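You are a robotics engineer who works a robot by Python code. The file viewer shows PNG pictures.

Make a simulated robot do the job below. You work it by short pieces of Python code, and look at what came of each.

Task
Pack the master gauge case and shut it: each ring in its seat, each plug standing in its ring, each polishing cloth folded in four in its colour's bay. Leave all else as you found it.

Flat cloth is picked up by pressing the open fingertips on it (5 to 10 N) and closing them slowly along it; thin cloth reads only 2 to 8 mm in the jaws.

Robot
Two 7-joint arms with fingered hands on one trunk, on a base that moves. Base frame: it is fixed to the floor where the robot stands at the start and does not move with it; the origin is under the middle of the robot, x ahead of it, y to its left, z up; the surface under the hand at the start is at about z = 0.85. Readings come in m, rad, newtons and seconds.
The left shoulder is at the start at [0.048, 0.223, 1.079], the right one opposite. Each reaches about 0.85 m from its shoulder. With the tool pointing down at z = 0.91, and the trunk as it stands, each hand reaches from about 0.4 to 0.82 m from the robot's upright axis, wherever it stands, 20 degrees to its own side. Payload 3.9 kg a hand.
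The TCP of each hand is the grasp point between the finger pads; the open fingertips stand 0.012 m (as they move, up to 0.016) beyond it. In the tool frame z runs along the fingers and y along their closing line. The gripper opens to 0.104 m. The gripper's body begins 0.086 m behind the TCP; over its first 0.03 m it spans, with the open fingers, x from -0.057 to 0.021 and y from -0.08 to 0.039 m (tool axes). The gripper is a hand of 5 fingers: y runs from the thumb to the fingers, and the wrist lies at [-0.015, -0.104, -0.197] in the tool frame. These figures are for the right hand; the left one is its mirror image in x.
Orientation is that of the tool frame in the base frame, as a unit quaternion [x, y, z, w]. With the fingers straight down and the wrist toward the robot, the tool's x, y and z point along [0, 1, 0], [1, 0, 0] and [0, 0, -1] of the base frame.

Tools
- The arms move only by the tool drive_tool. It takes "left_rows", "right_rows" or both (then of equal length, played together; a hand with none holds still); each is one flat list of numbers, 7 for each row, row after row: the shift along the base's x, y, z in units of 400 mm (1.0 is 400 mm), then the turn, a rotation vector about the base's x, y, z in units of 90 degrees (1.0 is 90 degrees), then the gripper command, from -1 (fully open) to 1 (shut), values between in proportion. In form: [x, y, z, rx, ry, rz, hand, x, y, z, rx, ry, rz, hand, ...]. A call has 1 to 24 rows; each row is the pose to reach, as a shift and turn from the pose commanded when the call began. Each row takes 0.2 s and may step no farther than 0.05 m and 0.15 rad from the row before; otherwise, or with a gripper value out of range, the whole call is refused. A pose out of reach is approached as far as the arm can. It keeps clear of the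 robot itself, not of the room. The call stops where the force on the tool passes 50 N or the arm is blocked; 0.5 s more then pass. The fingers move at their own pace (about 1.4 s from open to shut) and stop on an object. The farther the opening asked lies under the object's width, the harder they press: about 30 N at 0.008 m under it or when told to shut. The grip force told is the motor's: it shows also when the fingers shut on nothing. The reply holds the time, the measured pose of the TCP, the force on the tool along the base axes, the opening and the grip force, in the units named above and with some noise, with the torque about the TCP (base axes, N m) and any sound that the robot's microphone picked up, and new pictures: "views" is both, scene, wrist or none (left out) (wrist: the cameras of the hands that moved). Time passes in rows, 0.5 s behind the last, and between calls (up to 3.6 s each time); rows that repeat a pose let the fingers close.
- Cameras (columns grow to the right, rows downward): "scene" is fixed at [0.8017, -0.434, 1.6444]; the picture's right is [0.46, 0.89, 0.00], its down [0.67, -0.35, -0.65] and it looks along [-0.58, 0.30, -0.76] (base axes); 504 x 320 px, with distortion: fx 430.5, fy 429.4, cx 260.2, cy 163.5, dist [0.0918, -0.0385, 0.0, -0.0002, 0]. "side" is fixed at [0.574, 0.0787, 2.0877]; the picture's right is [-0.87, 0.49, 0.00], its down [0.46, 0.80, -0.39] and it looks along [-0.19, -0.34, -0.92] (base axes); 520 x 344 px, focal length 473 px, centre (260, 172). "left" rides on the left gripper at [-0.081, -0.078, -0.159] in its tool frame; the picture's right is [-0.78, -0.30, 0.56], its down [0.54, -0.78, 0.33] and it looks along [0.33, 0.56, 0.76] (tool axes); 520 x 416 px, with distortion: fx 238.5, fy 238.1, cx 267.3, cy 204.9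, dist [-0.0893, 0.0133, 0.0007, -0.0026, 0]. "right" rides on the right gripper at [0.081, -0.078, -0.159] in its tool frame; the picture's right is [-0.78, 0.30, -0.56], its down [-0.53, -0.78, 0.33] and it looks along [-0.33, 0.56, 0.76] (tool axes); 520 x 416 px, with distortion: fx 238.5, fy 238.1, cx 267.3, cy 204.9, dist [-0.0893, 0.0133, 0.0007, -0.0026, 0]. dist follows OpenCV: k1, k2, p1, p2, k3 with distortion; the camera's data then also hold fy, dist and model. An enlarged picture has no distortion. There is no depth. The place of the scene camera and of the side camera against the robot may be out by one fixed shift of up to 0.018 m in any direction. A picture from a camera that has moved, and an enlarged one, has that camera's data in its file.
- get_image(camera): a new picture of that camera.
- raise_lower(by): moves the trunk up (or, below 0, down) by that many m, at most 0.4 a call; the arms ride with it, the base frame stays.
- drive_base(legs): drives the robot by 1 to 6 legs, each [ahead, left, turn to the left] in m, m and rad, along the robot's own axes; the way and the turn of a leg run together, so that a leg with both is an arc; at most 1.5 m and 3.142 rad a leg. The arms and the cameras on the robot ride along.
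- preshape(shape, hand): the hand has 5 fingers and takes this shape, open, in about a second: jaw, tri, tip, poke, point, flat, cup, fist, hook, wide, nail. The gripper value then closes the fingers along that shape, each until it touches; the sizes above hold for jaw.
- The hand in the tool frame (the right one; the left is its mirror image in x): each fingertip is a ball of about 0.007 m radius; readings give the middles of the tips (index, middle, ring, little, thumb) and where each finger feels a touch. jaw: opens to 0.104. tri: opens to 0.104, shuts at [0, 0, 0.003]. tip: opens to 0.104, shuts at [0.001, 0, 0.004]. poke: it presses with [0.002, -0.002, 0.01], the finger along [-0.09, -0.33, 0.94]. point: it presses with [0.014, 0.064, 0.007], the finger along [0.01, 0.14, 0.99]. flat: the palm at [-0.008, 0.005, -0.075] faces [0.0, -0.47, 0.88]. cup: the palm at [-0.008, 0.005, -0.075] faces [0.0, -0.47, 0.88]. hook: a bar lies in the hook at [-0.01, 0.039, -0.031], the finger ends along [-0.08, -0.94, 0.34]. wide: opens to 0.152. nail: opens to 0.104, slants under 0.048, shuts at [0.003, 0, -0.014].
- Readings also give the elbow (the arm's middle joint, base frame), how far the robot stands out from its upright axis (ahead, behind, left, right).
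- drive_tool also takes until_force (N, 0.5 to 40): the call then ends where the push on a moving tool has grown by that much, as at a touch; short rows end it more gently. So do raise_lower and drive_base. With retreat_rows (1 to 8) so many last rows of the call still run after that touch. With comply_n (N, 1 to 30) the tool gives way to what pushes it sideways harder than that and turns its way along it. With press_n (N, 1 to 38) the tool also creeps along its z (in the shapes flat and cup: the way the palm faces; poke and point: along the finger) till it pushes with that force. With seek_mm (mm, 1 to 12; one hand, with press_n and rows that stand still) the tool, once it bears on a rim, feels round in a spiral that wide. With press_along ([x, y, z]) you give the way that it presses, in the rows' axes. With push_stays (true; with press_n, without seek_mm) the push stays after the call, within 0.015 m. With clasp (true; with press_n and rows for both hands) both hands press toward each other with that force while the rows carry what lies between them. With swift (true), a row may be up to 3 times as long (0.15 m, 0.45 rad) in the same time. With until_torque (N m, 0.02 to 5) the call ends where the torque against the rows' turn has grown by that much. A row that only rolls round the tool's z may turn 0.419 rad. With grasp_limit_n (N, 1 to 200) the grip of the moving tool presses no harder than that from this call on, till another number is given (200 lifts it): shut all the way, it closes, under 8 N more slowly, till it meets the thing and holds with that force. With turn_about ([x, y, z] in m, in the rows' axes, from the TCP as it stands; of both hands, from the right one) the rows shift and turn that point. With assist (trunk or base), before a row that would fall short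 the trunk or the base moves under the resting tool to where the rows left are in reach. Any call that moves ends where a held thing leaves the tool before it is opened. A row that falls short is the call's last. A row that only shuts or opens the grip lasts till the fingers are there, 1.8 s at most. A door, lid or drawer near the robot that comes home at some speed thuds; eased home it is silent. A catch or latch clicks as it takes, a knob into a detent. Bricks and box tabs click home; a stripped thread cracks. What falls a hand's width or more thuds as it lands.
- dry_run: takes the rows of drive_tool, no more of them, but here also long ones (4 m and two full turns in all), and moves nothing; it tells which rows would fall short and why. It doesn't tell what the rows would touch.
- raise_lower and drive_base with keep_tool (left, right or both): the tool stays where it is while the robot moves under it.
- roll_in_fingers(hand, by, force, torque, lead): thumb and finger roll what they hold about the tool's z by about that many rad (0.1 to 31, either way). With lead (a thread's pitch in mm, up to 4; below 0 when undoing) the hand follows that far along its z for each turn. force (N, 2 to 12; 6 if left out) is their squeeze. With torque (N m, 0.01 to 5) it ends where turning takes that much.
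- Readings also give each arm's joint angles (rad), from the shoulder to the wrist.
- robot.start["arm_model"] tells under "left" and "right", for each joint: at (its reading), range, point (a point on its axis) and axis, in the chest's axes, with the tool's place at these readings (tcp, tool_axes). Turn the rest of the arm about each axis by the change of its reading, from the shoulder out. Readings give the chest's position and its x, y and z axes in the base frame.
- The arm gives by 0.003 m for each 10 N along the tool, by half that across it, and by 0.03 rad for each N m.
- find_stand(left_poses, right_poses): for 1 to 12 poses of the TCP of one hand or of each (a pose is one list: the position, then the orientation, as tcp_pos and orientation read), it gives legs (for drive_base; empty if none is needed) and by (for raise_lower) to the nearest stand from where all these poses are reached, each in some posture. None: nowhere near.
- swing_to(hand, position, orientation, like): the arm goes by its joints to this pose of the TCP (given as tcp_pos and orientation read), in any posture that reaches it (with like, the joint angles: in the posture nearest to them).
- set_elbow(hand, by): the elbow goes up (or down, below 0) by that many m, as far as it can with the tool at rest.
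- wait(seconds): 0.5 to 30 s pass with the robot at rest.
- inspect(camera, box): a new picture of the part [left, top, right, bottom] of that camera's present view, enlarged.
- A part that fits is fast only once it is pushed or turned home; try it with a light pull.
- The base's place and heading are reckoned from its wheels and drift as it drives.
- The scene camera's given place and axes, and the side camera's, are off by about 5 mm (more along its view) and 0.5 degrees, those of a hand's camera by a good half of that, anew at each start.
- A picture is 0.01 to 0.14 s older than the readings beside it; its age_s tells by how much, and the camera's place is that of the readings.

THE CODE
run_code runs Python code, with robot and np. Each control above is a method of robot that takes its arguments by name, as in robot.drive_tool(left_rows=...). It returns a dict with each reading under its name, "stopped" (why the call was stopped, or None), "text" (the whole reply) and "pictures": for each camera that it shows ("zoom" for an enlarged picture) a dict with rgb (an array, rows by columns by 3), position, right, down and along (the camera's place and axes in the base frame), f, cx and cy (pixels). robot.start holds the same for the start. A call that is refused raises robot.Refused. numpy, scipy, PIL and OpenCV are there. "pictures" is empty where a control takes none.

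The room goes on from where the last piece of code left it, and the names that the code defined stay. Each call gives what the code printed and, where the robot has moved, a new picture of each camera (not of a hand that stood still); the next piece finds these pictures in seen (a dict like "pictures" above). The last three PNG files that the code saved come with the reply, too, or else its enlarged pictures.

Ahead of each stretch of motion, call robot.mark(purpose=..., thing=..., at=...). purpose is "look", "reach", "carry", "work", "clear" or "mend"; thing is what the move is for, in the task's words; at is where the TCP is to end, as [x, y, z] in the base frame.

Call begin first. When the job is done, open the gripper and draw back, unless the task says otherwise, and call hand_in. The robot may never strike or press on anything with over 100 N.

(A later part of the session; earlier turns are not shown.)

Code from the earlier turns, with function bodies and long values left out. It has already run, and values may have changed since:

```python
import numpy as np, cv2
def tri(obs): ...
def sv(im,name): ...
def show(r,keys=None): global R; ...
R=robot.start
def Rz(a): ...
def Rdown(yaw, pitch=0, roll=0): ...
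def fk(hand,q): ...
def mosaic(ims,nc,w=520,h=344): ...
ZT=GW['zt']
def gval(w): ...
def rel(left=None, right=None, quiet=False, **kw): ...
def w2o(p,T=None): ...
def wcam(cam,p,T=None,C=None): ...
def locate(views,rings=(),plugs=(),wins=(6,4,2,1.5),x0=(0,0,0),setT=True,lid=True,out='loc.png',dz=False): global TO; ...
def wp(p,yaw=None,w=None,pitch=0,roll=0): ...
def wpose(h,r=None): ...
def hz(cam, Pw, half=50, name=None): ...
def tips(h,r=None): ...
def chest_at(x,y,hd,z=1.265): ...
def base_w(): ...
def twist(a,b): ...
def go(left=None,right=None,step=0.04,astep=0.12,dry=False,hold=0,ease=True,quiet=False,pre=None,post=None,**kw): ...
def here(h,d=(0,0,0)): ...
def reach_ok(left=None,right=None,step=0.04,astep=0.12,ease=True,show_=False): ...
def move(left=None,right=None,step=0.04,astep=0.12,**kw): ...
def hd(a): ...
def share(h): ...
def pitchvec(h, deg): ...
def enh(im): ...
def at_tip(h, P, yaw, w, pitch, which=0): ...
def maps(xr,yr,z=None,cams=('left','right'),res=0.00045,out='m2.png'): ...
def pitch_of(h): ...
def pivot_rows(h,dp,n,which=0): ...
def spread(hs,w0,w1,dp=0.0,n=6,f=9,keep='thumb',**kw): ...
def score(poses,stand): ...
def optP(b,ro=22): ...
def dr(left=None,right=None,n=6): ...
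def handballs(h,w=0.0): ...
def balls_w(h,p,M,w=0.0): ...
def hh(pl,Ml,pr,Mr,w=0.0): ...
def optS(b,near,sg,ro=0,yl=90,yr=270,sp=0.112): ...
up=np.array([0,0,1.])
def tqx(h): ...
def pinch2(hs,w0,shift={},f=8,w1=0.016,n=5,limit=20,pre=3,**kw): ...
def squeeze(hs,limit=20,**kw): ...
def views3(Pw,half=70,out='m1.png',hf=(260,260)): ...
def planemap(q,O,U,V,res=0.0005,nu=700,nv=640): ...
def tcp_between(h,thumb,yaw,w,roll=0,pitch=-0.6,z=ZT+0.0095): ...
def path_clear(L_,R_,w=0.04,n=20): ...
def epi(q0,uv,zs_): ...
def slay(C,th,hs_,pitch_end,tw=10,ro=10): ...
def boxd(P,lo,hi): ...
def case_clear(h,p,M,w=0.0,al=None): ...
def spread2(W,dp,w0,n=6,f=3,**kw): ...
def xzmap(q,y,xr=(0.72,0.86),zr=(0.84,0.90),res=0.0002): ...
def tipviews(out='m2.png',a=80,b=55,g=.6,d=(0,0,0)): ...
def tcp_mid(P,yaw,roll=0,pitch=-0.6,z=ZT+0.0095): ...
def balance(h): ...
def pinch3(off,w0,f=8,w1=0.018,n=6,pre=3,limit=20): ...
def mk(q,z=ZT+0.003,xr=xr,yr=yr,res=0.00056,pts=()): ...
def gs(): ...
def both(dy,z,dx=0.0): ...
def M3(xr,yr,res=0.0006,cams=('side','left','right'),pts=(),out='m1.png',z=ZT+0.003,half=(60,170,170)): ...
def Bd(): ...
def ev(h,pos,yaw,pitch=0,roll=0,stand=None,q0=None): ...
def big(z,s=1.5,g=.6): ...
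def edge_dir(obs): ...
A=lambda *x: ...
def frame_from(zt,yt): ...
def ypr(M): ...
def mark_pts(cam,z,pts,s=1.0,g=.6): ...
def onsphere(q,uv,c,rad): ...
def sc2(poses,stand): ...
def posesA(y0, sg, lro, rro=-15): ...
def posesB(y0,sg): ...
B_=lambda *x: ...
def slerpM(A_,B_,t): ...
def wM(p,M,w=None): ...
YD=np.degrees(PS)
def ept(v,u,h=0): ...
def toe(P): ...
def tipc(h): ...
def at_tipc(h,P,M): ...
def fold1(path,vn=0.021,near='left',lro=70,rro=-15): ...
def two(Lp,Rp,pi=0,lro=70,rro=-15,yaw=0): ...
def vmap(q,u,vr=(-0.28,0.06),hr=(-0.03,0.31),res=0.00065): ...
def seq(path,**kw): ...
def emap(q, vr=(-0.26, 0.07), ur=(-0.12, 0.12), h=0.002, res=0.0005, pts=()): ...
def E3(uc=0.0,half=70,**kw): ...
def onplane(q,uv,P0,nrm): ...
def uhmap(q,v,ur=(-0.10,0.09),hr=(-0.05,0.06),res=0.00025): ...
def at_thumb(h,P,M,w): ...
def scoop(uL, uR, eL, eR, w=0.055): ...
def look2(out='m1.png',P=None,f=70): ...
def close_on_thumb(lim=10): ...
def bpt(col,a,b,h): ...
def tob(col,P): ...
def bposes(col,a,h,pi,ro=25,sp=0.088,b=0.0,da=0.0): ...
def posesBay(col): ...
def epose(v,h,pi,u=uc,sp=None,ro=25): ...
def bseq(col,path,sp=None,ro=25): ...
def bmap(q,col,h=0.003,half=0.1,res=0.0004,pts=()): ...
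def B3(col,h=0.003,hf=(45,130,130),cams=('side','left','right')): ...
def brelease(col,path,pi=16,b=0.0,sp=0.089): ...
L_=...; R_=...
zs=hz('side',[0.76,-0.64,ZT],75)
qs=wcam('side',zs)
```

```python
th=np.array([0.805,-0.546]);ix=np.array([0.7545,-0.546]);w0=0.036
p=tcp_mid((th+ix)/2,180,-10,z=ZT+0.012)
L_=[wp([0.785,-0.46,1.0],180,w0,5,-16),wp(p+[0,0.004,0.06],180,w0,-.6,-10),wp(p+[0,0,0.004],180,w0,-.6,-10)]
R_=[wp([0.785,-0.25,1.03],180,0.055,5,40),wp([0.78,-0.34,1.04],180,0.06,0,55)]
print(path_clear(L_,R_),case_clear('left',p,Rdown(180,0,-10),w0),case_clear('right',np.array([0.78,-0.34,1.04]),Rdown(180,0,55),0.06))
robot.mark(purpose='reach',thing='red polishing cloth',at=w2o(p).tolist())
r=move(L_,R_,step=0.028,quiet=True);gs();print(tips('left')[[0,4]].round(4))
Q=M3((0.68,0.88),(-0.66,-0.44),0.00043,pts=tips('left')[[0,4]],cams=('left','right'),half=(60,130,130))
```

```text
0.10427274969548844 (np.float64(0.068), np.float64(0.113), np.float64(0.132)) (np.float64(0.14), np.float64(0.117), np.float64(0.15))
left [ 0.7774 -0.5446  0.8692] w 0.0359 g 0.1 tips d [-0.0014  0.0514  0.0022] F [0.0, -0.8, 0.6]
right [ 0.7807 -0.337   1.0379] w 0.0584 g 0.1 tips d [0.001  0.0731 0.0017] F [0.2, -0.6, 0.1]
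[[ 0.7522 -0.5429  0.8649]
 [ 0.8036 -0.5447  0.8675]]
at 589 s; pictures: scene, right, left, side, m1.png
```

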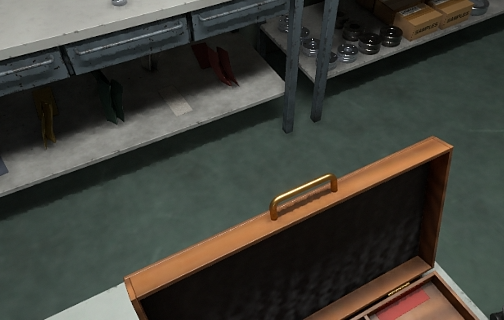

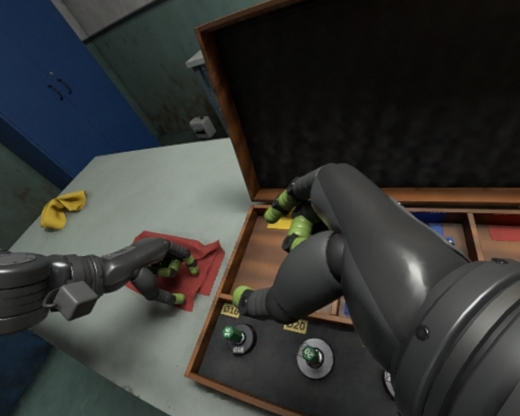

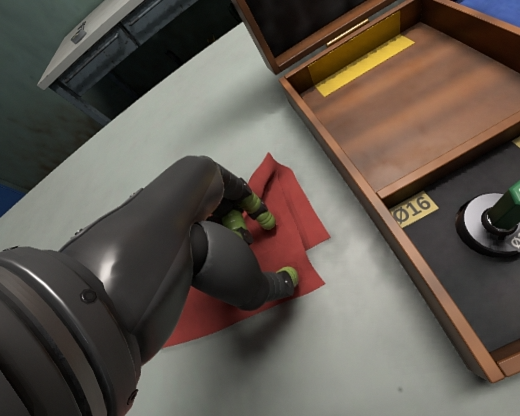

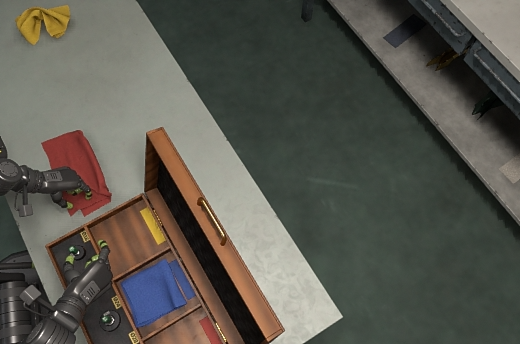

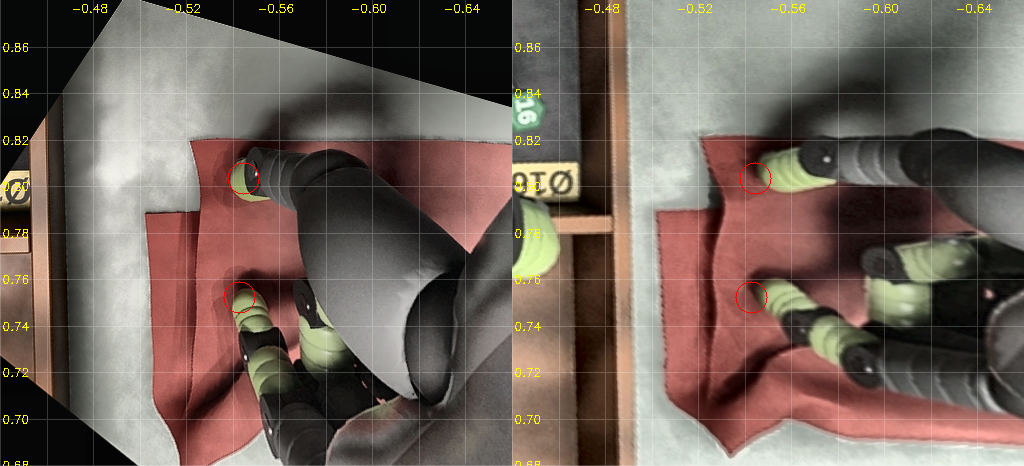

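```python
def pinch4(h,w0,w1=0.014,n=5,pre=3,f=8,limit=20):
    T=tips(h)[[0,4]];dp=np.degrees((T[1,2]-T[0,2])/np.linalg.norm(T[0]-T[1]))
    rv=pitchvec(h,np.clip(dp,-4,4)*0.8)
    rows=[(0,0,0,gval(w0),rv)]*pre+[(0,0,0,gval(w0+(w1-w0)*(k+1)/n),rv) for k in range(n)]
    r=rel(**{h:rows},press_n=f,grasp_limit_n=limit,quiet=True,press_along=[0,0,-1]);share(h)
    squeeze([h],limit=limit,press_along=[0,0,-1])
robot.mark(purpose='work',thing='red polishing cloth',at=w2o([0.80,-0.68,1.21]).tolist())
pinch4('left',0.036)
if R['left_gripper_width']>0.002:
    L_=[wp(here('left',(0.002,-0.012,0.05)),180,None,0,-14),wp([0.79,-0.62,1.04],180,None,0,-28),wp([0.80,-0.68,1.21],180,None,0,-40)]
    R_=[wp([0.785,-0.36,1.04],180,0.06,0,55),wp([0.79,-0.45,1.03],180,0.06,0,60)]
    print(path_clear(L_,R_,0.04))
    r=move(L_,R_,step=0.028,quiet=True)
gs()
views3([0.80,-0.68,1.05],half=90,hf=(200,240))
```

```text
left F tool [ -1.2  -1.4 -10.8] torque tool [-0.015 -0.02   0.033] tips z [0.8597 0.8609] [-0.0012, 0.0076, 0.0027] [-0.0011, -0.0079, 0.001] None
left F tool [-0.2 -1.5 -4.4] torque tool [-0.026 -0.04   0.034] tips z [0.8592 0.8611] [-0.0017, 0.0075, 0.0032] [-0.0025, -0.0052, 0.0012] None
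left [ 0.7779 -0.5459  0.8619] w 0.007 20.4
0.12863790187136223
left [ 0.8001 -0.6803  1.2069] w 0.0061 g 20.5 tips d [-0.001   0.0139  0.0014] F [0.0, 0.3, 0.9]
right [ 0.7902 -0.4508  1.0306] w 0.0584 g 0.0 tips d [0.001  0.0731 0.0017] F [0.2, -0.5, 0.3]
at 599 s; pictures: scene, right, left, side, m1.png
```

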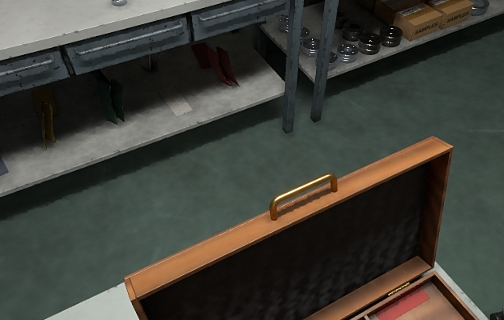

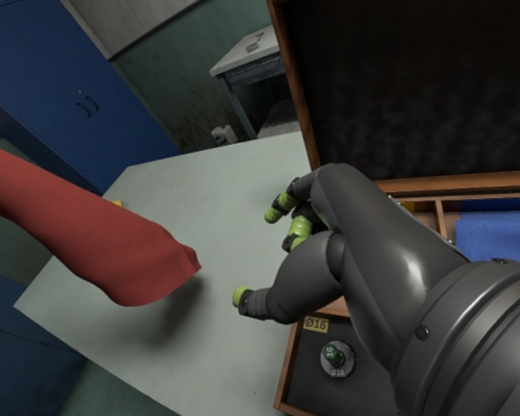

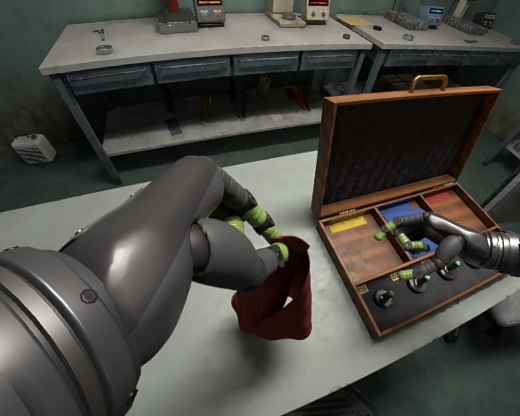

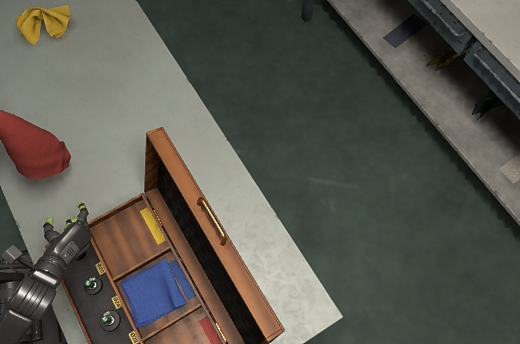

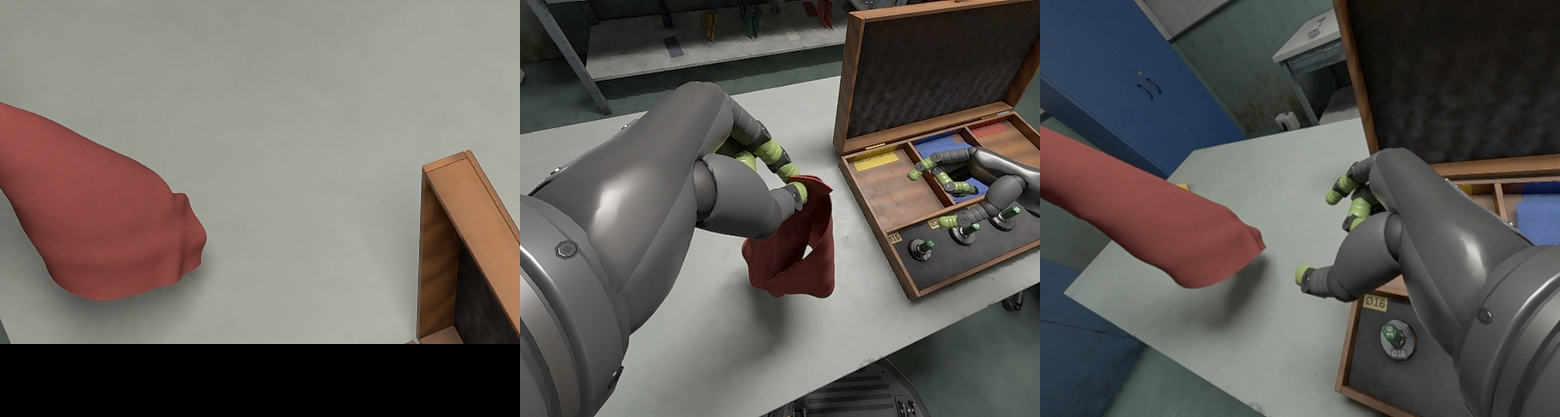

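```python
zl=robot.inspect(camera='left',box=[205,230,345,350])['pictures']['zoom']
zr=robot.inspect(camera='right',box=[0,140,220,320])['pictures']['zoom']
zs=robot.inspect(camera='side',box=[0,100,120,190])['pictures']['zoom']
sv(big(zl,2,.5),'m1.png');sv(np.hstack([big(zr,1.5)[:516],big(zs,1.5,.8)]),'m2.png')
```

```text
at 603 s; pictures: m1.png, m2.png
```

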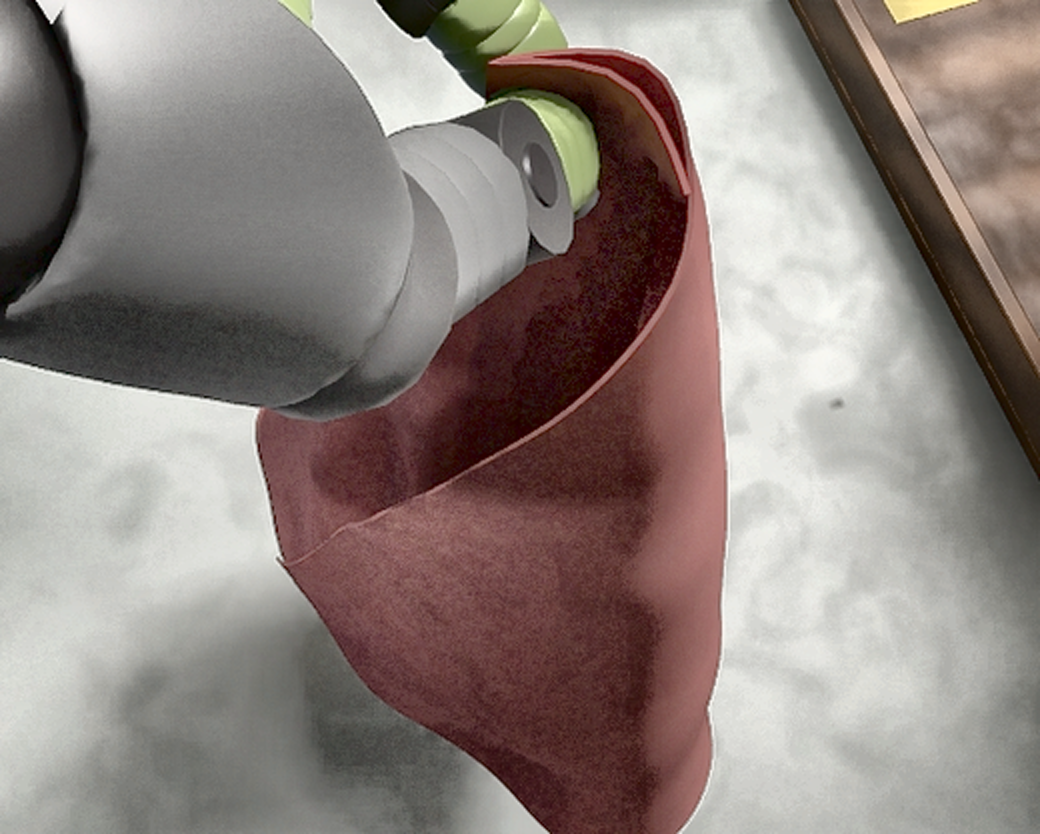

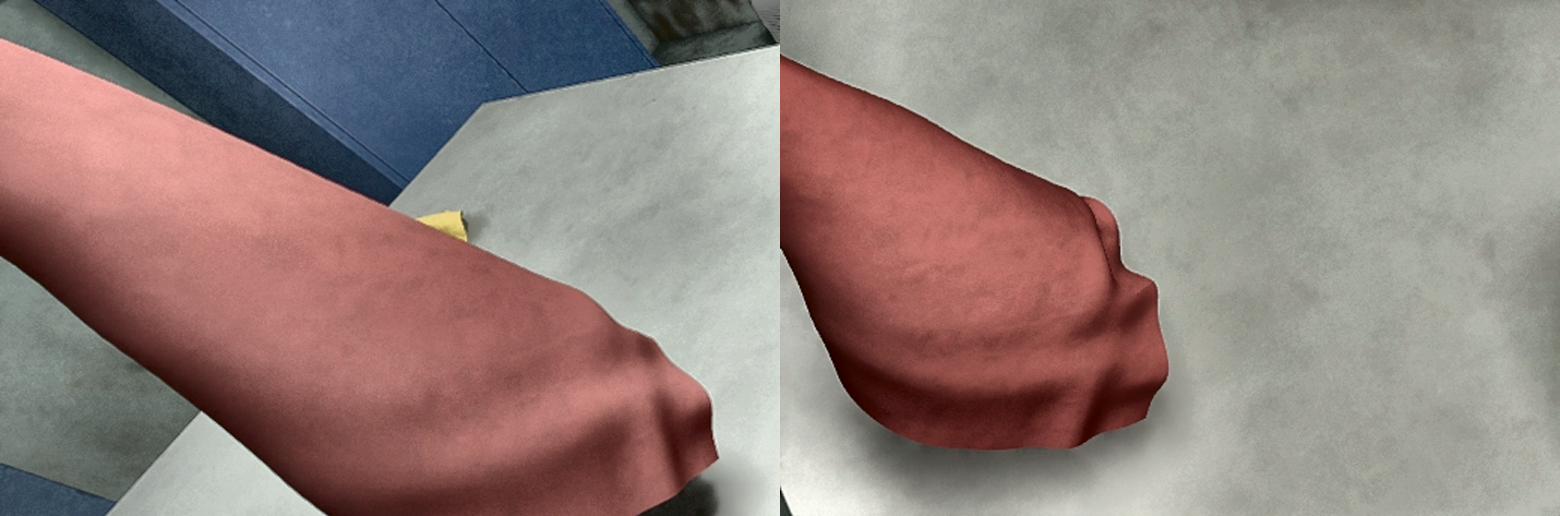

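```python
ql,qr,qs=wcam('left',zl),wcam('right',zr),wcam('side',zs)
X,e=tri([(qr,B_(718,458)),(qs,B_(366,418))]);print(X.round(4),e,np.linalg.norm(X-tipc('left')))
ea,ca=edge_dir([(qr,B_(718,458),B_(711,400)),(qs,B_(366,418),B_(388,372))]);eb,cb=edge_dir([(qr,B_(718,458),B_(640,512)),(qs,B_(366,418),B_(310,438))])
print(ea.round(2),ca,eb.round(2),cb,np.degrees(np.arccos(ea@eb)),np.cross(ea,eb).round(2))
c=tipc('left');print('B+',onsphere(ql,A(277,560),c,0.2).round(3),onsphere(ql,A(277,560),c,0.21).round(3))
for uv in((360,520),(370,690),(480,770)):print(onsphere(ql,A(*uv),c,{360:0.18,370:0.21,480:0.225}[uv[0]]).round(3))
zr2=hz('right',X,40);zs2=hz('side',X,22)
sv(np.hstack([mark_pts('right',zr2,[(X,(0,255,255))],1.5)[:516],mark_pts('side',zs2,[(X,(0,255,255))],1.5,.8)]),'m1.png')
```

```text
[ 0.7816 -0.6275  0.8984] [0.0014, 0.0014] 0.31160196811779206
[-0.08  0.55  0.83] 5.209265639632718 [0.61 0.33 0.72] 32.569766464479216 42.954198516638066 [ 0.13  0.56 -0.36]
B+ [ 0.801 -0.714  1.009] [ 0.799 -0.714  0.999]
[ 0.802 -0.696  1.026]
[ 0.83  -0.701  0.999]
[ 0.85  -0.681  0.986]
at 607 s; pictures: m1.png
```

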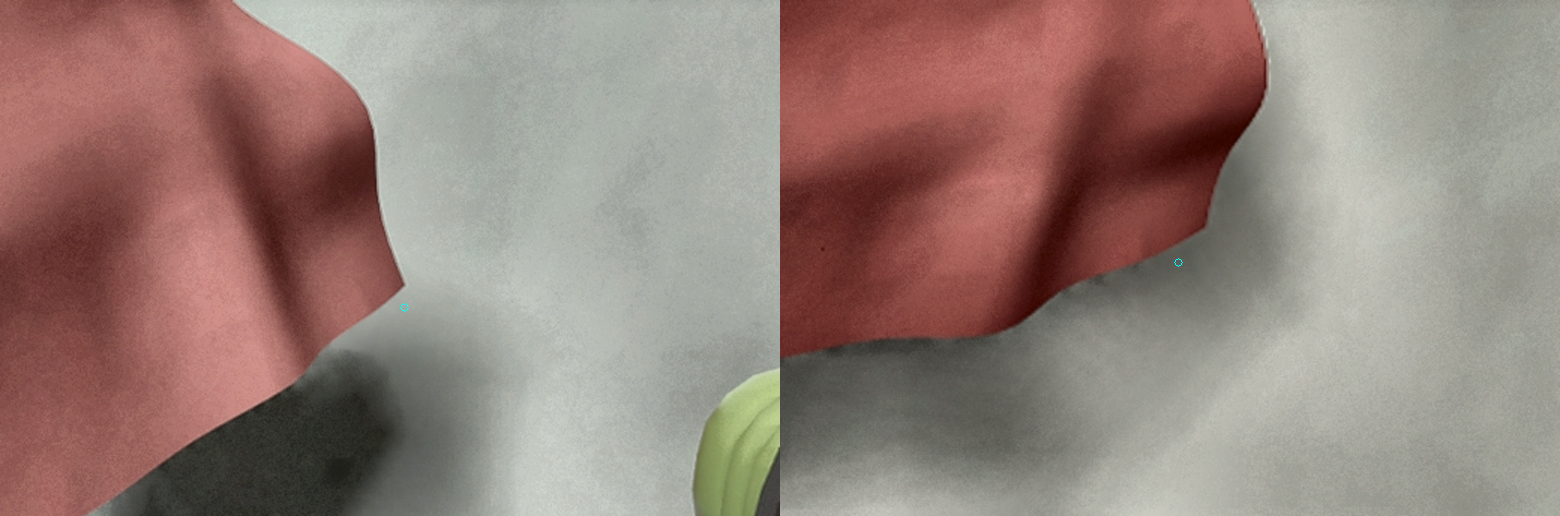

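```python
pl=here('left');Xm=np.array([0.779,-0.632,0.8985])
for dyaw,tgt in((45,(0.80,-0.70,1.33)),(55,(0.80,-0.72,1.34))):
    Rq=Rz(dyaw);X2=np.array(tgt)+Rq@(Xm-pl);print(X2)
    ev('left',tgt,180+dyaw,0,-40,q0=R['left_joint angles'])
    for tilt in(10,25,35):
        ev('right',X2+[0,0,0.022],110+dyaw,0,90+tilt,q0=R['right_joint angles']);M=Rdown(110+dyaw,0,90+tilt);A_,r_=balls_w('right',X2+[0,0,0.022]-0.05*M[:,2],M,0.06)
        print('   lowest',(A_[:,2]-r_).min().round(3),case_clear('right',X2+[0,0,0.022]-0.05*M[:,2],M,0.06))
```

```text
[ 0.75096945 -0.68076389  1.0216    ]
left [ 0.8  -0.7   1.33] 225 0 -40 | [ 1.96  1.15 -1.05  2.37  1.37 -2.01  2.29] err 0.0001 ext 0.274 self 0.205 lim 0.0 [ 0.94 -0.99  1.33]
right [ 0.751 -0.681  1.044] 155 0 100 | [ 0.07 -0.35 -0.68  1.46  0.93 -0.07  0.53] err 0.0001 ext 0.496 self 0.002 lim 0.05 [ 1.2  -0.42  0.96]
   lowest 0.941 (np.float64(0.074), np.float64(0.095), np.float64(0.182))
right [ 0.751 -0.681  1.044] 155 0 115 | [ 0.29 -0.22 -0.97  1.23  0.77  0.43  1.14] err 0.0001 ext 0.537 self 0.023 lim 0.18 [ 1.15 -0.37  0.97]
   lowest 0.881 (np.float64(0.038), np.float64(0.086), np.float64(0.178))
right [ 0.751 -0.681  1.044] 155 0 125 | [ 0.34 -0.28 -1.02  1.03  0.66  0.7   1.4 ] err 0.0001 ext 0.568 self 0.017 lim 0.12 [ 1.13 -0.39  0.98]
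   lowest 0.845 (np.float64(0.043), np.float64(0.1), np.float64(0.177))
[ 0.74837402 -0.70957019  1.0316    ]
left [ 0.8  -0.72  1.34] 235 0 -40 | [ 2.34  1.15 -1.45  2.35  1.43 -2.01  2.44] err 0.0001 ext 0.282 self 0.204 lim 0.0 [ 0.97 -1.    1.37]
right [ 0.748 -0.71   1.054] 165 0 100 | [ 0.16 -0.37 -0.66  1.39  1.25 -0.23  0.28] err 0.0001 ext 0.511 self 0.0 lim 0.03 [ 1.17 -0.42  0.97]
   lowest 0.951 (np.float64(0.073), np.float64(0.082), np.float64(0.18))
right [ 0.748 -0.71   1.054] 165 0 115 | [ 0.44 -0.2  -1.1   1.16  0.78  0.41  1.34] err 0.0001 ext 0.548 self 0.036 lim 0.2 [ 1.11 -0.36  0.98]
   lowest 0.891 (np.float64(0.034), np.float64(0.071), np.float64(0.181))
right [ 0.748 -0.71   1.054] 165 0 125 | [ 0.46 -0.28 -1.12  0.96  0.65  0.67  1.58] err 0.0001 ext 0.577 self 0.027 lim 0.12 [ 1.1  -0.38  0.99]
   lowest 0.855 (np.float64(0.04), np.float64(0.087), np.float64(0.185))
at 607 s; pictures: none, as the robot has not moved
```

```python
def posesM(uc,lro=15,rro=-70):
    P=[]
    for u,h,pi in((uc-0.06,0.26,0),(uc+0.07,0.12,0),(uc-0.035,0.02,40)):
        P+=[('left',ept(-0.2,u,h),90+YD,pi,lro),('right',ept(0.02,u,h),270+YD,-pi,rro)]
    P+=[('left',ept(0.02,uc-0.045,0),180,70,-25),('right',ept(0.02,uc+0.045,0),180,70,25)]
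    return P
for stand in((1.36,-0.72,173),(1.34,-0.72,173),(1.34,-0.72,180)):
    print(stand,np.round(sc2(posesM(0.14),stand),3))
stand=(1.35,-0.72,173)
for dyaw,tgt in((10,(0.85,-0.76,1.31)),(30,(0.86,-0.76,1.33)),(45,(0.86,-0.76,1.33))):
    Rq=Rz(dyaw);X2=np.array(tgt)+Rq@(Xm-pl);print(X2)
    ev('left',tgt,180+dyaw,0,-40,stand,q0=R['left_joint angles'])
    for tilt in(10,25):
        ev('right',X2+[0,0,0.022],110+dyaw,0,90+tilt,stand,q0=R['right_joint angles']);M=Rdown(110+dyaw,0,90+tilt);A_,r_=balls_w('right',X2+[0,0,0.022]-0.05*M[:,2],M,0.06)
        print('   lowest',(A_[:,2]-r_).min().round(3),case_clear('right',X2+[0,0,0.022]-0.05*M[:,2],M,0.06))
print(R['right_joint angles'],R['left_joint angles'])
```

```text
(1.36, -0.72, 173) [0.    0.609 0.096 0.28 ]
(1.34, -0.72, 173) [0.    0.592 0.094 0.23 ]
(1.34, -0.72, 180) [0.    0.615 0.101 0.17 ]
[ 0.82086991 -0.71611993  1.0016    ]
left [ 0.85 -0.76  1.31] 190 0 -40 | [ 1.73  0.81 -1.14  1.94  1.26 -1.36  1.69] err 0.0 ext 0.389 self 0.183 lim 0.57 [ 1.05 -1.14  1.31]
right [ 0.821 -0.716  1.024] 120 0 100 | [ 0.   -0.4  -0.37  1.51  1.04  0.38  0.22] err 0.0001 ext 0.487 self 0.0 lim 0.0 [ 1.33 -0.63  0.97]
   lowest 0.921 (np.float64(0.165), np.float64(0.204), np.float64(0.304))
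right [ 0.821 -0.716  1.024] 120 0 115 | [ 0.12 -0.3  -0.47  1.27  0.73  0.69  0.82] err 0.0001 ext 0.531 self 0.012 lim 0.1 [ 1.3  -0.6   0.96]
   lowest 0.861 (np.float64(0.164), np.float64(0.206), np.float64(0.298))
[ 0.8176188 -0.7287293  1.0216   ]
left [ 0.86 -0.76  1.33] 210 0 -40 | [ 1.86  0.69 -1.2   1.99  1.14 -1.67  2.1 ] err 0.0 ext 0.376 self 0.172 lim 0.34 [ 1.04 -1.1   1.35]
right [ 0.818 -0.729  1.044] 140 0 100 | [ 0.05 -0.33 -0.27  1.62  0.87 -0.1   0.51] err 0.0 ext 0.465 self 0.009 lim 0.07 [ 1.32 -0.61  0.96]
   lowest 0.941 (np.float64(0.157), np.float64(0.183), np.float64(0.285))
right [ 0.818 -0.729  1.044] 140 0 115 | [ 0.21 -0.08 -0.6   1.4   0.83  0.41  1.02] err 0.0001 ext 0.507 self 0.051 lim 0.32 [ 1.28 -0.52  0.95]
   lowest 0.881 (np.float64(0.158), np.float64(0.19), np.float64(0.279))
[ 0.81096945 -0.74076389  1.0216    ]
left [ 0.86 -0.76  1.33] 225 0 -40 | [ 1.91  0.57 -1.26  1.97  1.09 -1.89  2.35] err 0.0001 ext 0.383 self 0.161 lim 0.12 [ 1.03 -1.07  1.37]
right [ 0.811 -0.741  1.044] 155 0 100 | [ 0.18 -0.19 -0.29  1.54  1.27 -0.31  0.33] err 0.0001 ext 0.48 self 0.034 lim 0.21 [ 1.28 -0.56  0.95]
   lowest 0.941 (np.float64(0.132), np.float64(0.171), np.float64(0.264))
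right [ 0.811 -0.741  1.044] 155 0 115 | [ 0.41  0.12 -0.82  1.34  0.83  0.41  1.36] err 0.0001 ext 0.519 self 0.083 lim 0.52 [ 1.23 -0.46  0.97]
   lowest 0.881 (np.float64(0.116), np.float64(0.168), np.float64(0.261))
[0.368, 0.213, -0.372, 1.881, 1.012, -1.136, 0.656] [1.318, 1.649, -0.972, 2.389, 1.506, -0.932, 1.358]
at 607 s; pictures: none, as the robot has not moved
```

```python
to=np.array([1.35,-0.72,np.radians(173)])
robot.mark(purpose='work',thing='red polishing cloth',at=w2o([0.86,-0.76,1.33]).tolist())
r=show(robot.drive_base(legs=[twist(base_w(),to)],keep_tool='both'));print(base_w());gs()
pL=robot.get_image(camera='left')['pictures']['left'];pR=robot.get_image(camera='right')['pictures']['right']
x=locate([('left',pL),('right',pR)],wins=(12,8,4,2,1.5))
tgt=np.array([0.86,-0.76,1.33]);X2=tgt+Rz(38)@(Xm-pl);M=Rdown(148,0,108);S=X2+[0,0,0.02]-0.085*M[:,2];print(X2,S)
L_=[wp(tgt,218,None,0,-40)];R_=[wp([0.84,-0.54,1.025],165,0.06,0,85),wM(S,M,0.06)]
print(path_clear(L_,R_,0.06),reach_ok(L_,R_,show_=True))
```

```text
[ 1.35449696 -0.71978451  3.02245718]
left [ 0.8019 -0.6817  1.2068] w 0.0058 g 19.9 tips d [-0.0014  0.0126  0.0016] F [0.0, 0.4, -0.1]
right [ 0.7912 -0.4512  1.0305] w 0.0584 g 0.1 tips d [0.001  0.0731 0.0017] F [0.1, -0.2, 0.0]
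fit n=1325 med=0.51 inl=0.86 [-0.0015 -0.0006  0.0006]
TO [-0.0689 -0.0355  0.039 ] robot in world [ 1.353  -0.7204] 3.023
[ 0.81367921 -0.73493195  1.0216    ] [ 0.85651778 -0.66637591  1.01533356]
10 rows: every row is in reach
0.271658788421205 True
at 614 s; pictures: scene, side, loc.png
```

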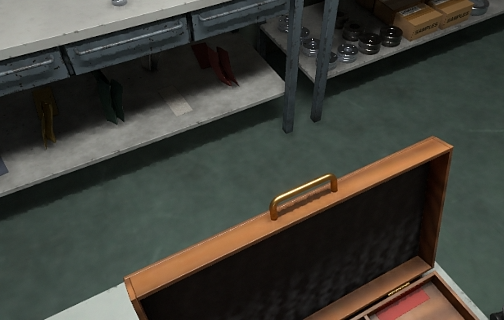

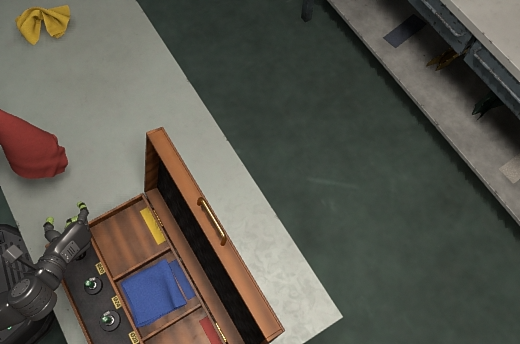

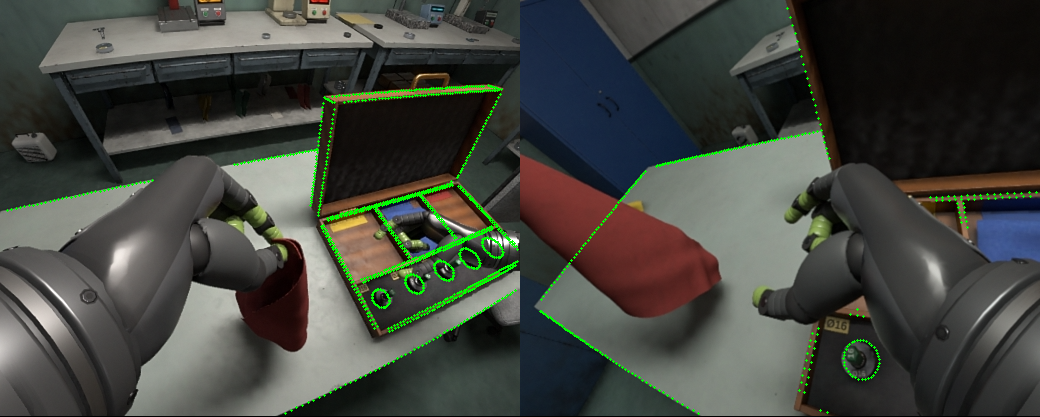

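```python
robot.mark(purpose='reach',thing='red polishing cloth',at=w2o(X2).tolist())
r=move(L_,R_,step=0.02,astep=0.08,quiet=True);gs();print(R['right_joint angles'])
```

```text
left [ 0.8609 -0.7617  1.3309] w 0.0056 g 19.9 tips d [-0.0028  0.0142  0.0003] F [-0.7, -0.1, 0.5]
right [ 0.8558 -0.6676  1.0166] w 0.0584 g 0.1 tips d [0.001  0.0731 0.0017] F [0.0, -0.4, 0.1]
[0.017, -0.037, -0.297, 1.623, 2.349, -0.237, -0.59]
at 621 s; pictures: scene, right, left, side
```

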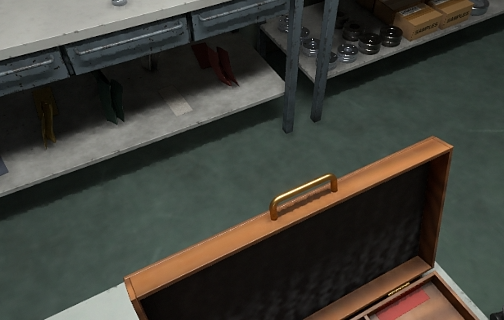

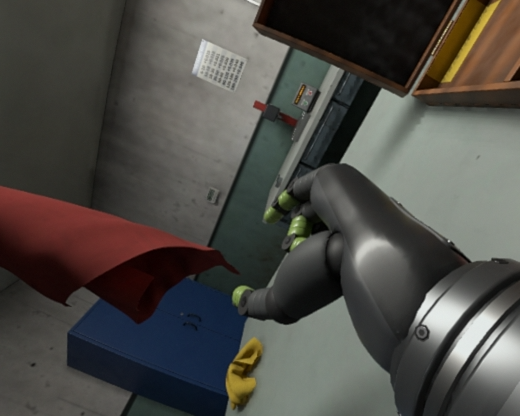

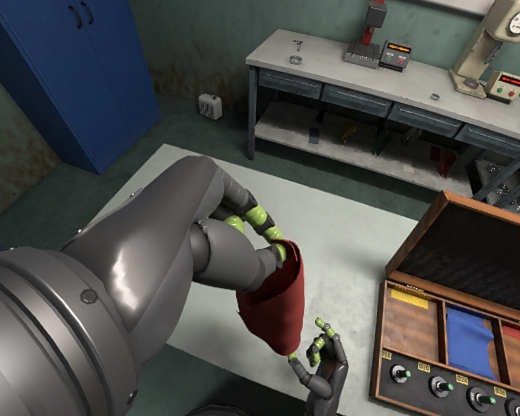

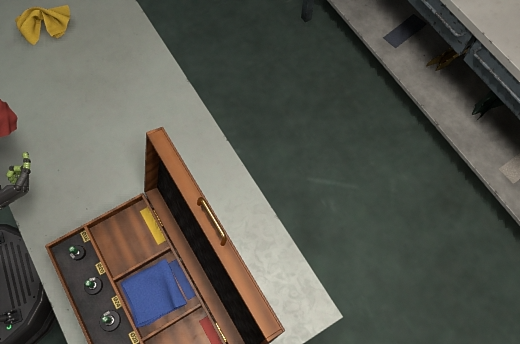

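```python
zr=hz('right',X2+[0,0,0.02],90);zs=hz('side',X2+[0,0,0.02],35);zl=hz('left',X2+[0,0,0.05],60)
sv(mosaic([mark_pts(c,z,[(X2,(0,255,255))],1.0) for c,z in(('right',zr),('side',zs),('left',zl))],3,h=417),'m1.png')
```

```text
at 625 s; pictures: m1.png
```

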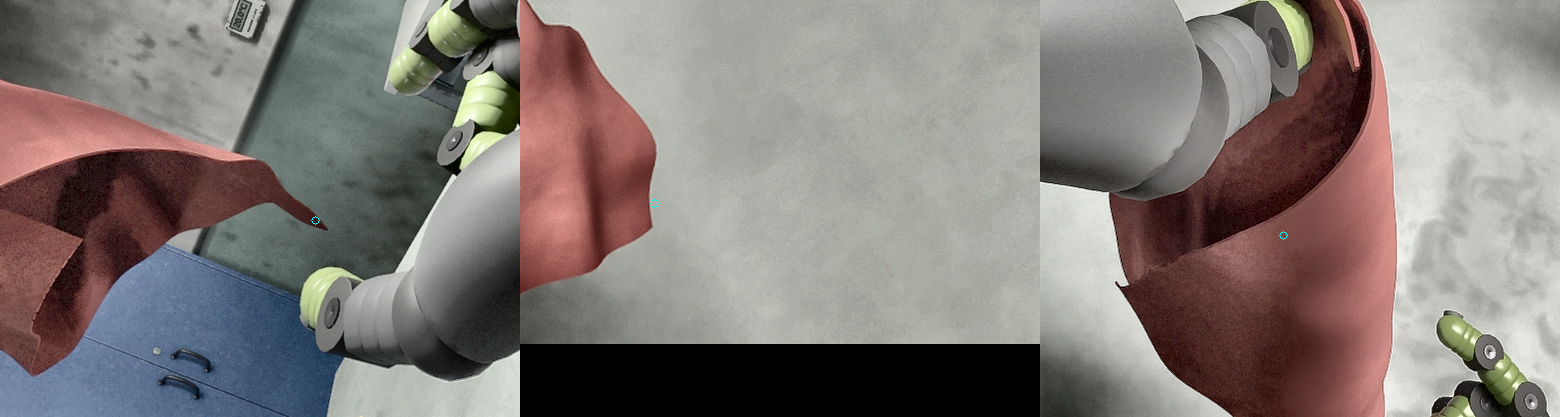

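```python
qr,qs=wcam('right',zr),wcam('side',zs)
X,e=tri([(qr,(328,230)),(qs,(132,227))]);print(X.round(4),e)
ea,ca=edge_dir([(qr,(328,230),(275,202)),(qs,(132,227),(131,175))]);eb,cb=edge_dir([(qr,(328,230),(277,180)),(qs,(132,227),(88,253))])
print(ea.round(2),ca,eb.round(2),cb,np.degrees(np.arccos(ea@eb)),np.cross(ea,eb).round(2))
M=wpose('right')[1];print('in tool',((X-here('right'))@M).round(3),(ea@M).round(2),(eb@M).round(2))
```

```text
[ 0.819  -0.7316  1.0158] [0.0006, 0.0006]
[-0.49 -0.33  0.81] 35.808033008023926 [0.31 0.61 0.73] 32.09416535496508 76.39499688512561 [-0.73  0.61 -0.19]
in tool [-0.023 -0.002  0.07 ] [0.6  0.24 0.76] [ 0.9   0.06 -0.42]
at 625 s; pictures: none, as the robot has not moved
```

```python
bis=(ea+eb)/np.linalg.norm(ea+eb);G=X+0.0245*bis-0.003*M[:,2]
r=move(right=[wM(G-0.03*M[:,2],M,0.05),wM(G,M,0.032)],step=0.012,quiet=True,post={'right':1.0},hold=1,grasp_limit_n=5);gs()
sv(mosaic([big(hz(c,G,f_),1.5) for c,f_ in(('right',60),('side',30))],2,w=780,h=625),'m1.png')
```

```text
left [ 0.8605 -0.7621  1.3308] w 0.0056 g 20.2 tips d [-0.0028  0.0142  0.0003] F [-0.2, 0.9, 0.1]
right [ 0.8183 -0.725   1.0371] w 0.0 g 5.2 tips d [0.0005 0.0139 0.001 ] F [-0.3, 0.1, 0.3]
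at 634 s; pictures: scene, right, side, m1.png
```

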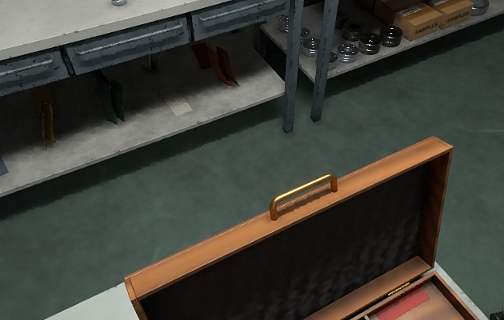

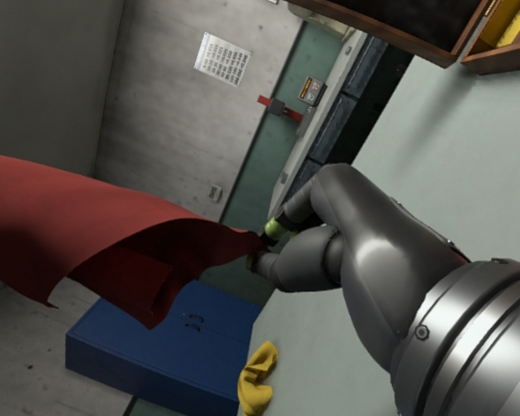

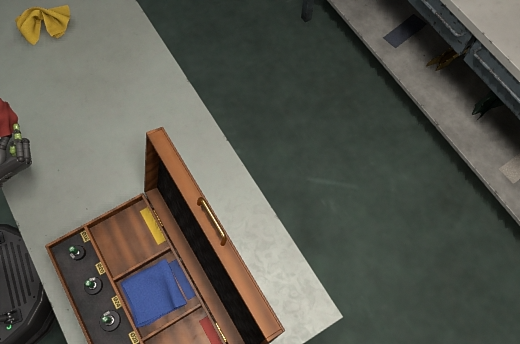

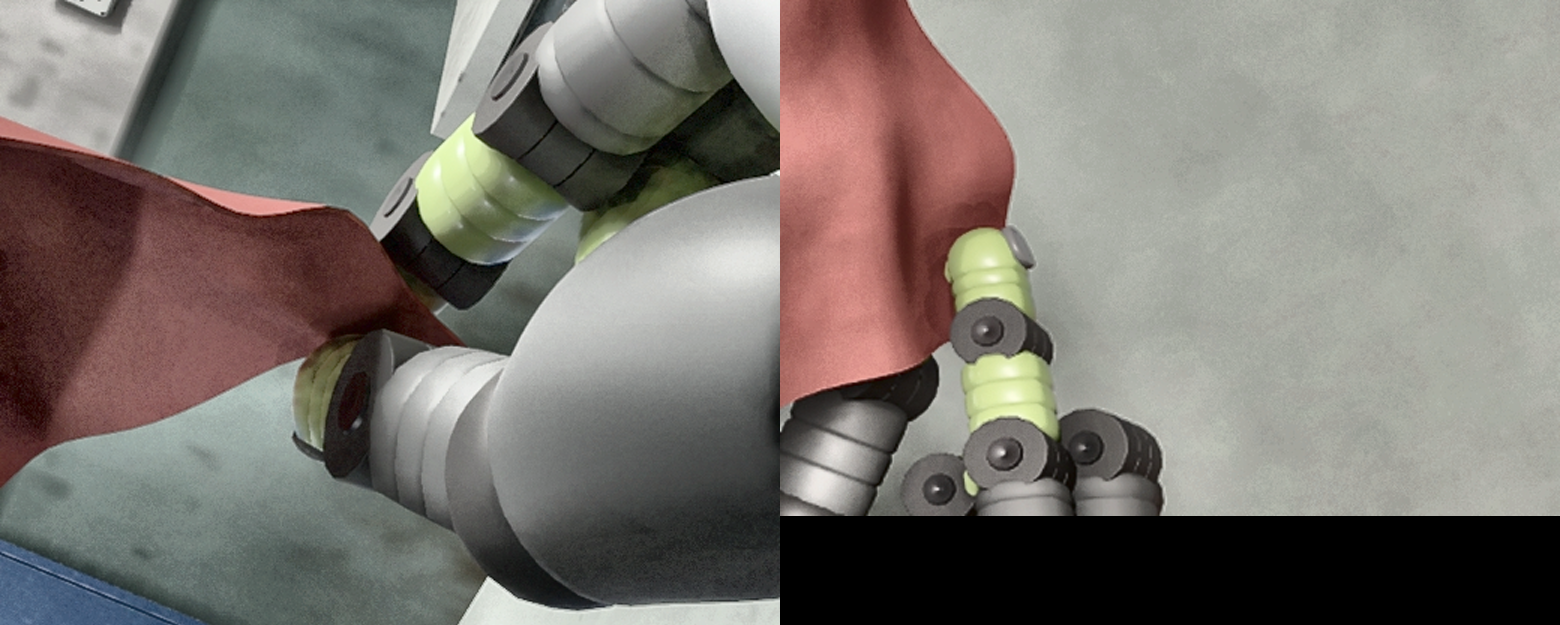

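```python
def Mz(zh,zel,pron,hand='right'):
    # tool z at heading zh, elevation zel; pron: 0 = inner side up, 90 = fingers on top, 180 = inner side down
    z=np.r_[hd(zh)*np.cos(np.radians(zel)),np.sin(np.radians(zel))];u_=up-z*(z@up);u_/=np.linalg.norm(u_);s=np.cross(z,u_)*(1 if hand=='right' else -1)
    return frame_from(z,s*np.cos(np.radians(pron))+u_*np.sin(np.radians(pron)))
print(ypr(Mz(238,18,0)),ypr(Mz(180,-15,180)))
R1=[wM([0.83,-0.675,1.12],Mz(215,3,60)),wM([0.84,-0.675,1.21],Mz(196,-10,122))]
L1=[wp([0.85,-0.865,1.26],200,None,0,-52),wp([0.84,-0.89,1.11],182,None,0,-62)]
R2=[wM([0.84,-0.72,1.245],Mz(182,-15,176))];L2=[wp([0.83,-0.94,1.09],175,0.06,0,-62),wp([0.81,-0.96,1.05],165,0.06,0,-62)]
print(path_clear(L1,R1,0.0));print(dr(L1+L2,R1+R2+R2,n=24))
robot.mark(purpose='work',thing='red polishing cloth',at=R2[-1][0].tolist())
r=move(L1,R1,step=0.025,astep=0.11,quiet=True);gs();print(R['right_joint angles'])
if not r['stopped']:
    r=move(L2,R2,step=0.02,astep=0.11,quiet=True,pre={'left':gval(0.03)});gs();print(R['right_joint angles'])
```

```text
(np.float64(148.0), np.float64(-0.0), np.float64(108.0)) (np.float64(270.0), np.float64(0.0), np.float64(-75.0))
0.19115129949672
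every row is in reach
left [ 0.8415 -0.8886  1.1103] w 0.0056 g 20.3 tips d [-0.0017  0.0143  0.0009] F [0.0, 0.0, 0.2]
right [ 0.8394 -0.6739  1.2112] w 0.0 g 5.1 tips d [0.0012 0.0144 0.0009] F [-0.1, -0.6, 0.4]
[0.724, 0.546, -0.894, 2.046, 2.545, 0.342, -2.314]
left [ 0.8101 -0.9592  1.0498] w 0.0588 g 0.1 tips d [-0.0004  0.0751  0.0009] F [-0.6, -0.3, -1.0]
right [ 0.8418 -0.7191  1.243 ] w 0.0 g 5.3 tips d [0.0024 0.0141 0.0012] F [-0.5, 0.4, 0.1]
[2.457, 0.19, -2.45, 2.068, 2.852, 0.695, -1.721]
at 649 s; pictures: scene, right, left, side
```

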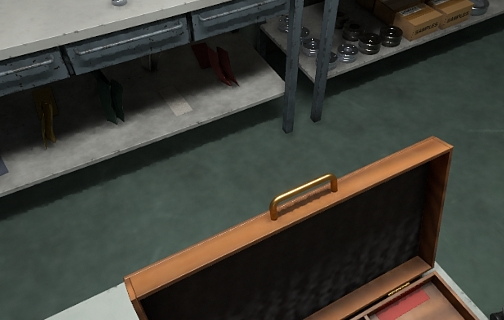

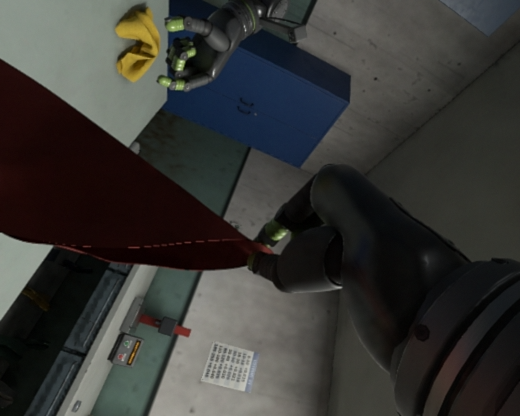

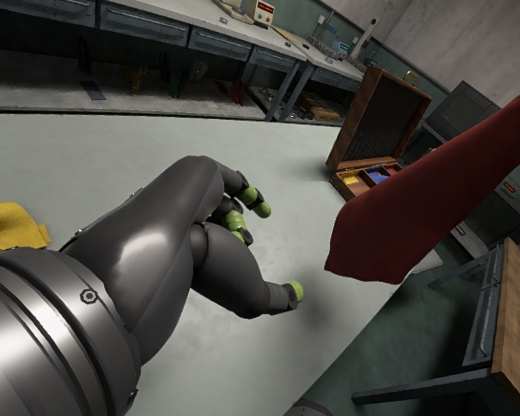

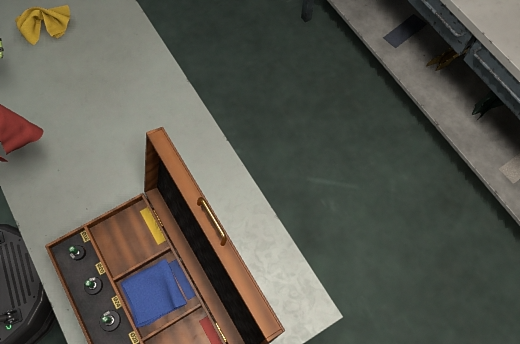

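```python
P0=tipc('right')+[0,0,-0.2]
zl=hz('left',P0,130);zr=hz('right',P0,110);zs=hz('side',P0,60)
sv(mosaic([big(z,1,.55) for z in(zl,zr,zs)],3,h=417),'m1.png')
```

```text
at 653 s; pictures: m1.png
```

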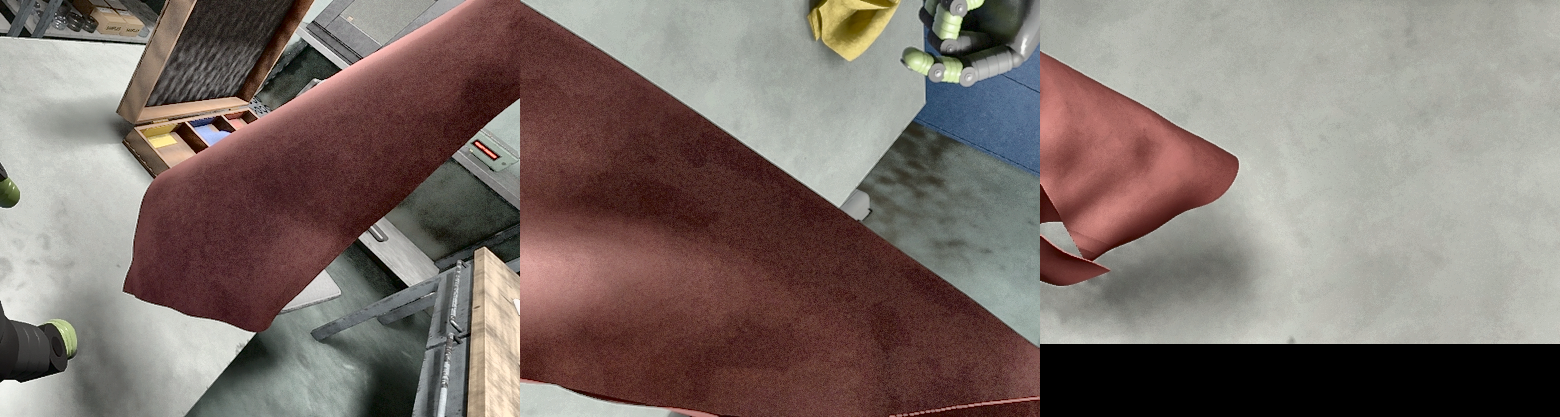

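```python
q0=np.array(R['right_joint angles']);c_,C_=chest_at(*Bd())
def show_swing(h,q0,q1):
    for t in np.linspace(0,1,7):
        p_,Rm,pts,_=fk(h,q0+(q1-q0)*t);M_=C_@Rm;print(round(t,2),(c_+C_@p_).round(3),'z',M_[:,2].round(2),'inner',M_[:,0].round(2),'elbow',(c_+C_@pts[3]).round(2))
e=ev('right',[0.82,-0.72,1.24],195,0,-35);show_swing('right',q0,e['q'])
print(dr(None,[wp([0.82,-0.72,1.24],195,None,0,-35)],n=12))
print(dr(None,[wM([0.84,-0.70,1.23],Mz(196,-10,122)),wp([0.82,-0.72,1.24],195,None,10,-25)],n=20))
ev('right',[0.82,-0.72,1.24],195,0,-35,q0=q0);ev('right',[0.82,-0.72,1.24],195,30,-35)
```

```text
right [ 0.82 -0.72  1.24] 195 0 -35 | [ 1.76 -0.11 -1.33  1.26  0.8  -1.82  0.58] err 0.0001 ext 0.532 self 0.101 lim 0.19 [ 1.05 -0.52  1.33]
0.0 [ 0.845 -0.719  1.247] z [-0.97 -0.03 -0.25] inner [ 0.25 -0.07 -0.96] elbow [ 1.16 -0.43  1.51]
0.17 [ 0.902 -0.821  1.204] z [-0.78 -0.31 -0.54] inner [ 0.54  0.09 -0.84] elbow [ 1.13 -0.44  1.48]
0.33 [ 0.937 -0.856  1.172] z [-0.62 -0.27 -0.74] inner [ 0.68  0.29 -0.67] elbow [ 1.11 -0.46  1.46]
0.5 [ 0.926 -0.853  1.164] z [-0.57 -0.03 -0.82] inner [ 0.77  0.3  -0.56] elbow [ 1.09 -0.47  1.43]
0.67 [ 0.884 -0.83   1.183] z [-0.55  0.25 -0.8 ] inner [ 0.83  0.05 -0.56] elbow [ 1.07 -0.49  1.4 ]
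0.83 [ 0.841 -0.785  1.217] z [-0.41  0.48 -0.78] inner [ 0.69 -0.4  -0.61] elbow [ 1.06 -0.5   1.37]
1.0 [ 0.821 -0.722  1.242] z [-0.15  0.55 -0.82] inner [ 0.21 -0.79 -0.57] elbow [ 1.05 -0.52  1.33]
right hand would fall short: row 1, 2, 3, 4, 5, 6, 7, 8, 9, 10, 11, 12 (row 1: joint 3, 5 at its end (1 is at the shoulder); short by 0.001 m and 0.052 rad; another posture of the arm reaches the last pose; with assist the robot looks for a place from which the rows are in reach)
right hand would fall short: row 12, 13, 14, 15, 16, 17, 18, 19, 20 (row 12: joint 5 at its end (1 is at the shoulder); short by 0.002 m and 0.122 rad; another posture of the arm reaches the last pose; with assist the robot looks for a place from which the rows are in reach)
right [ 0.82 -0.72  1.24] 195 0 -35 | [ 2.56 -0.4  -2.5   1.26  2.12 -0.93  0.68] err 0.0001 ext 0.532 self 0.047 lim 0.0 [ 1.18 -0.62  1.5 ]
right [ 0.82 -0.72  1.24] 195 30 -35 | [ 1.63  0.02 -1.41  1.68  0.32 -1.81  0.94] err 0.0 ext 0.451 self 0.114 lim 0.2 [ 1.04 -0.47  1.29]
at 657 s; pictures: scene, side
```

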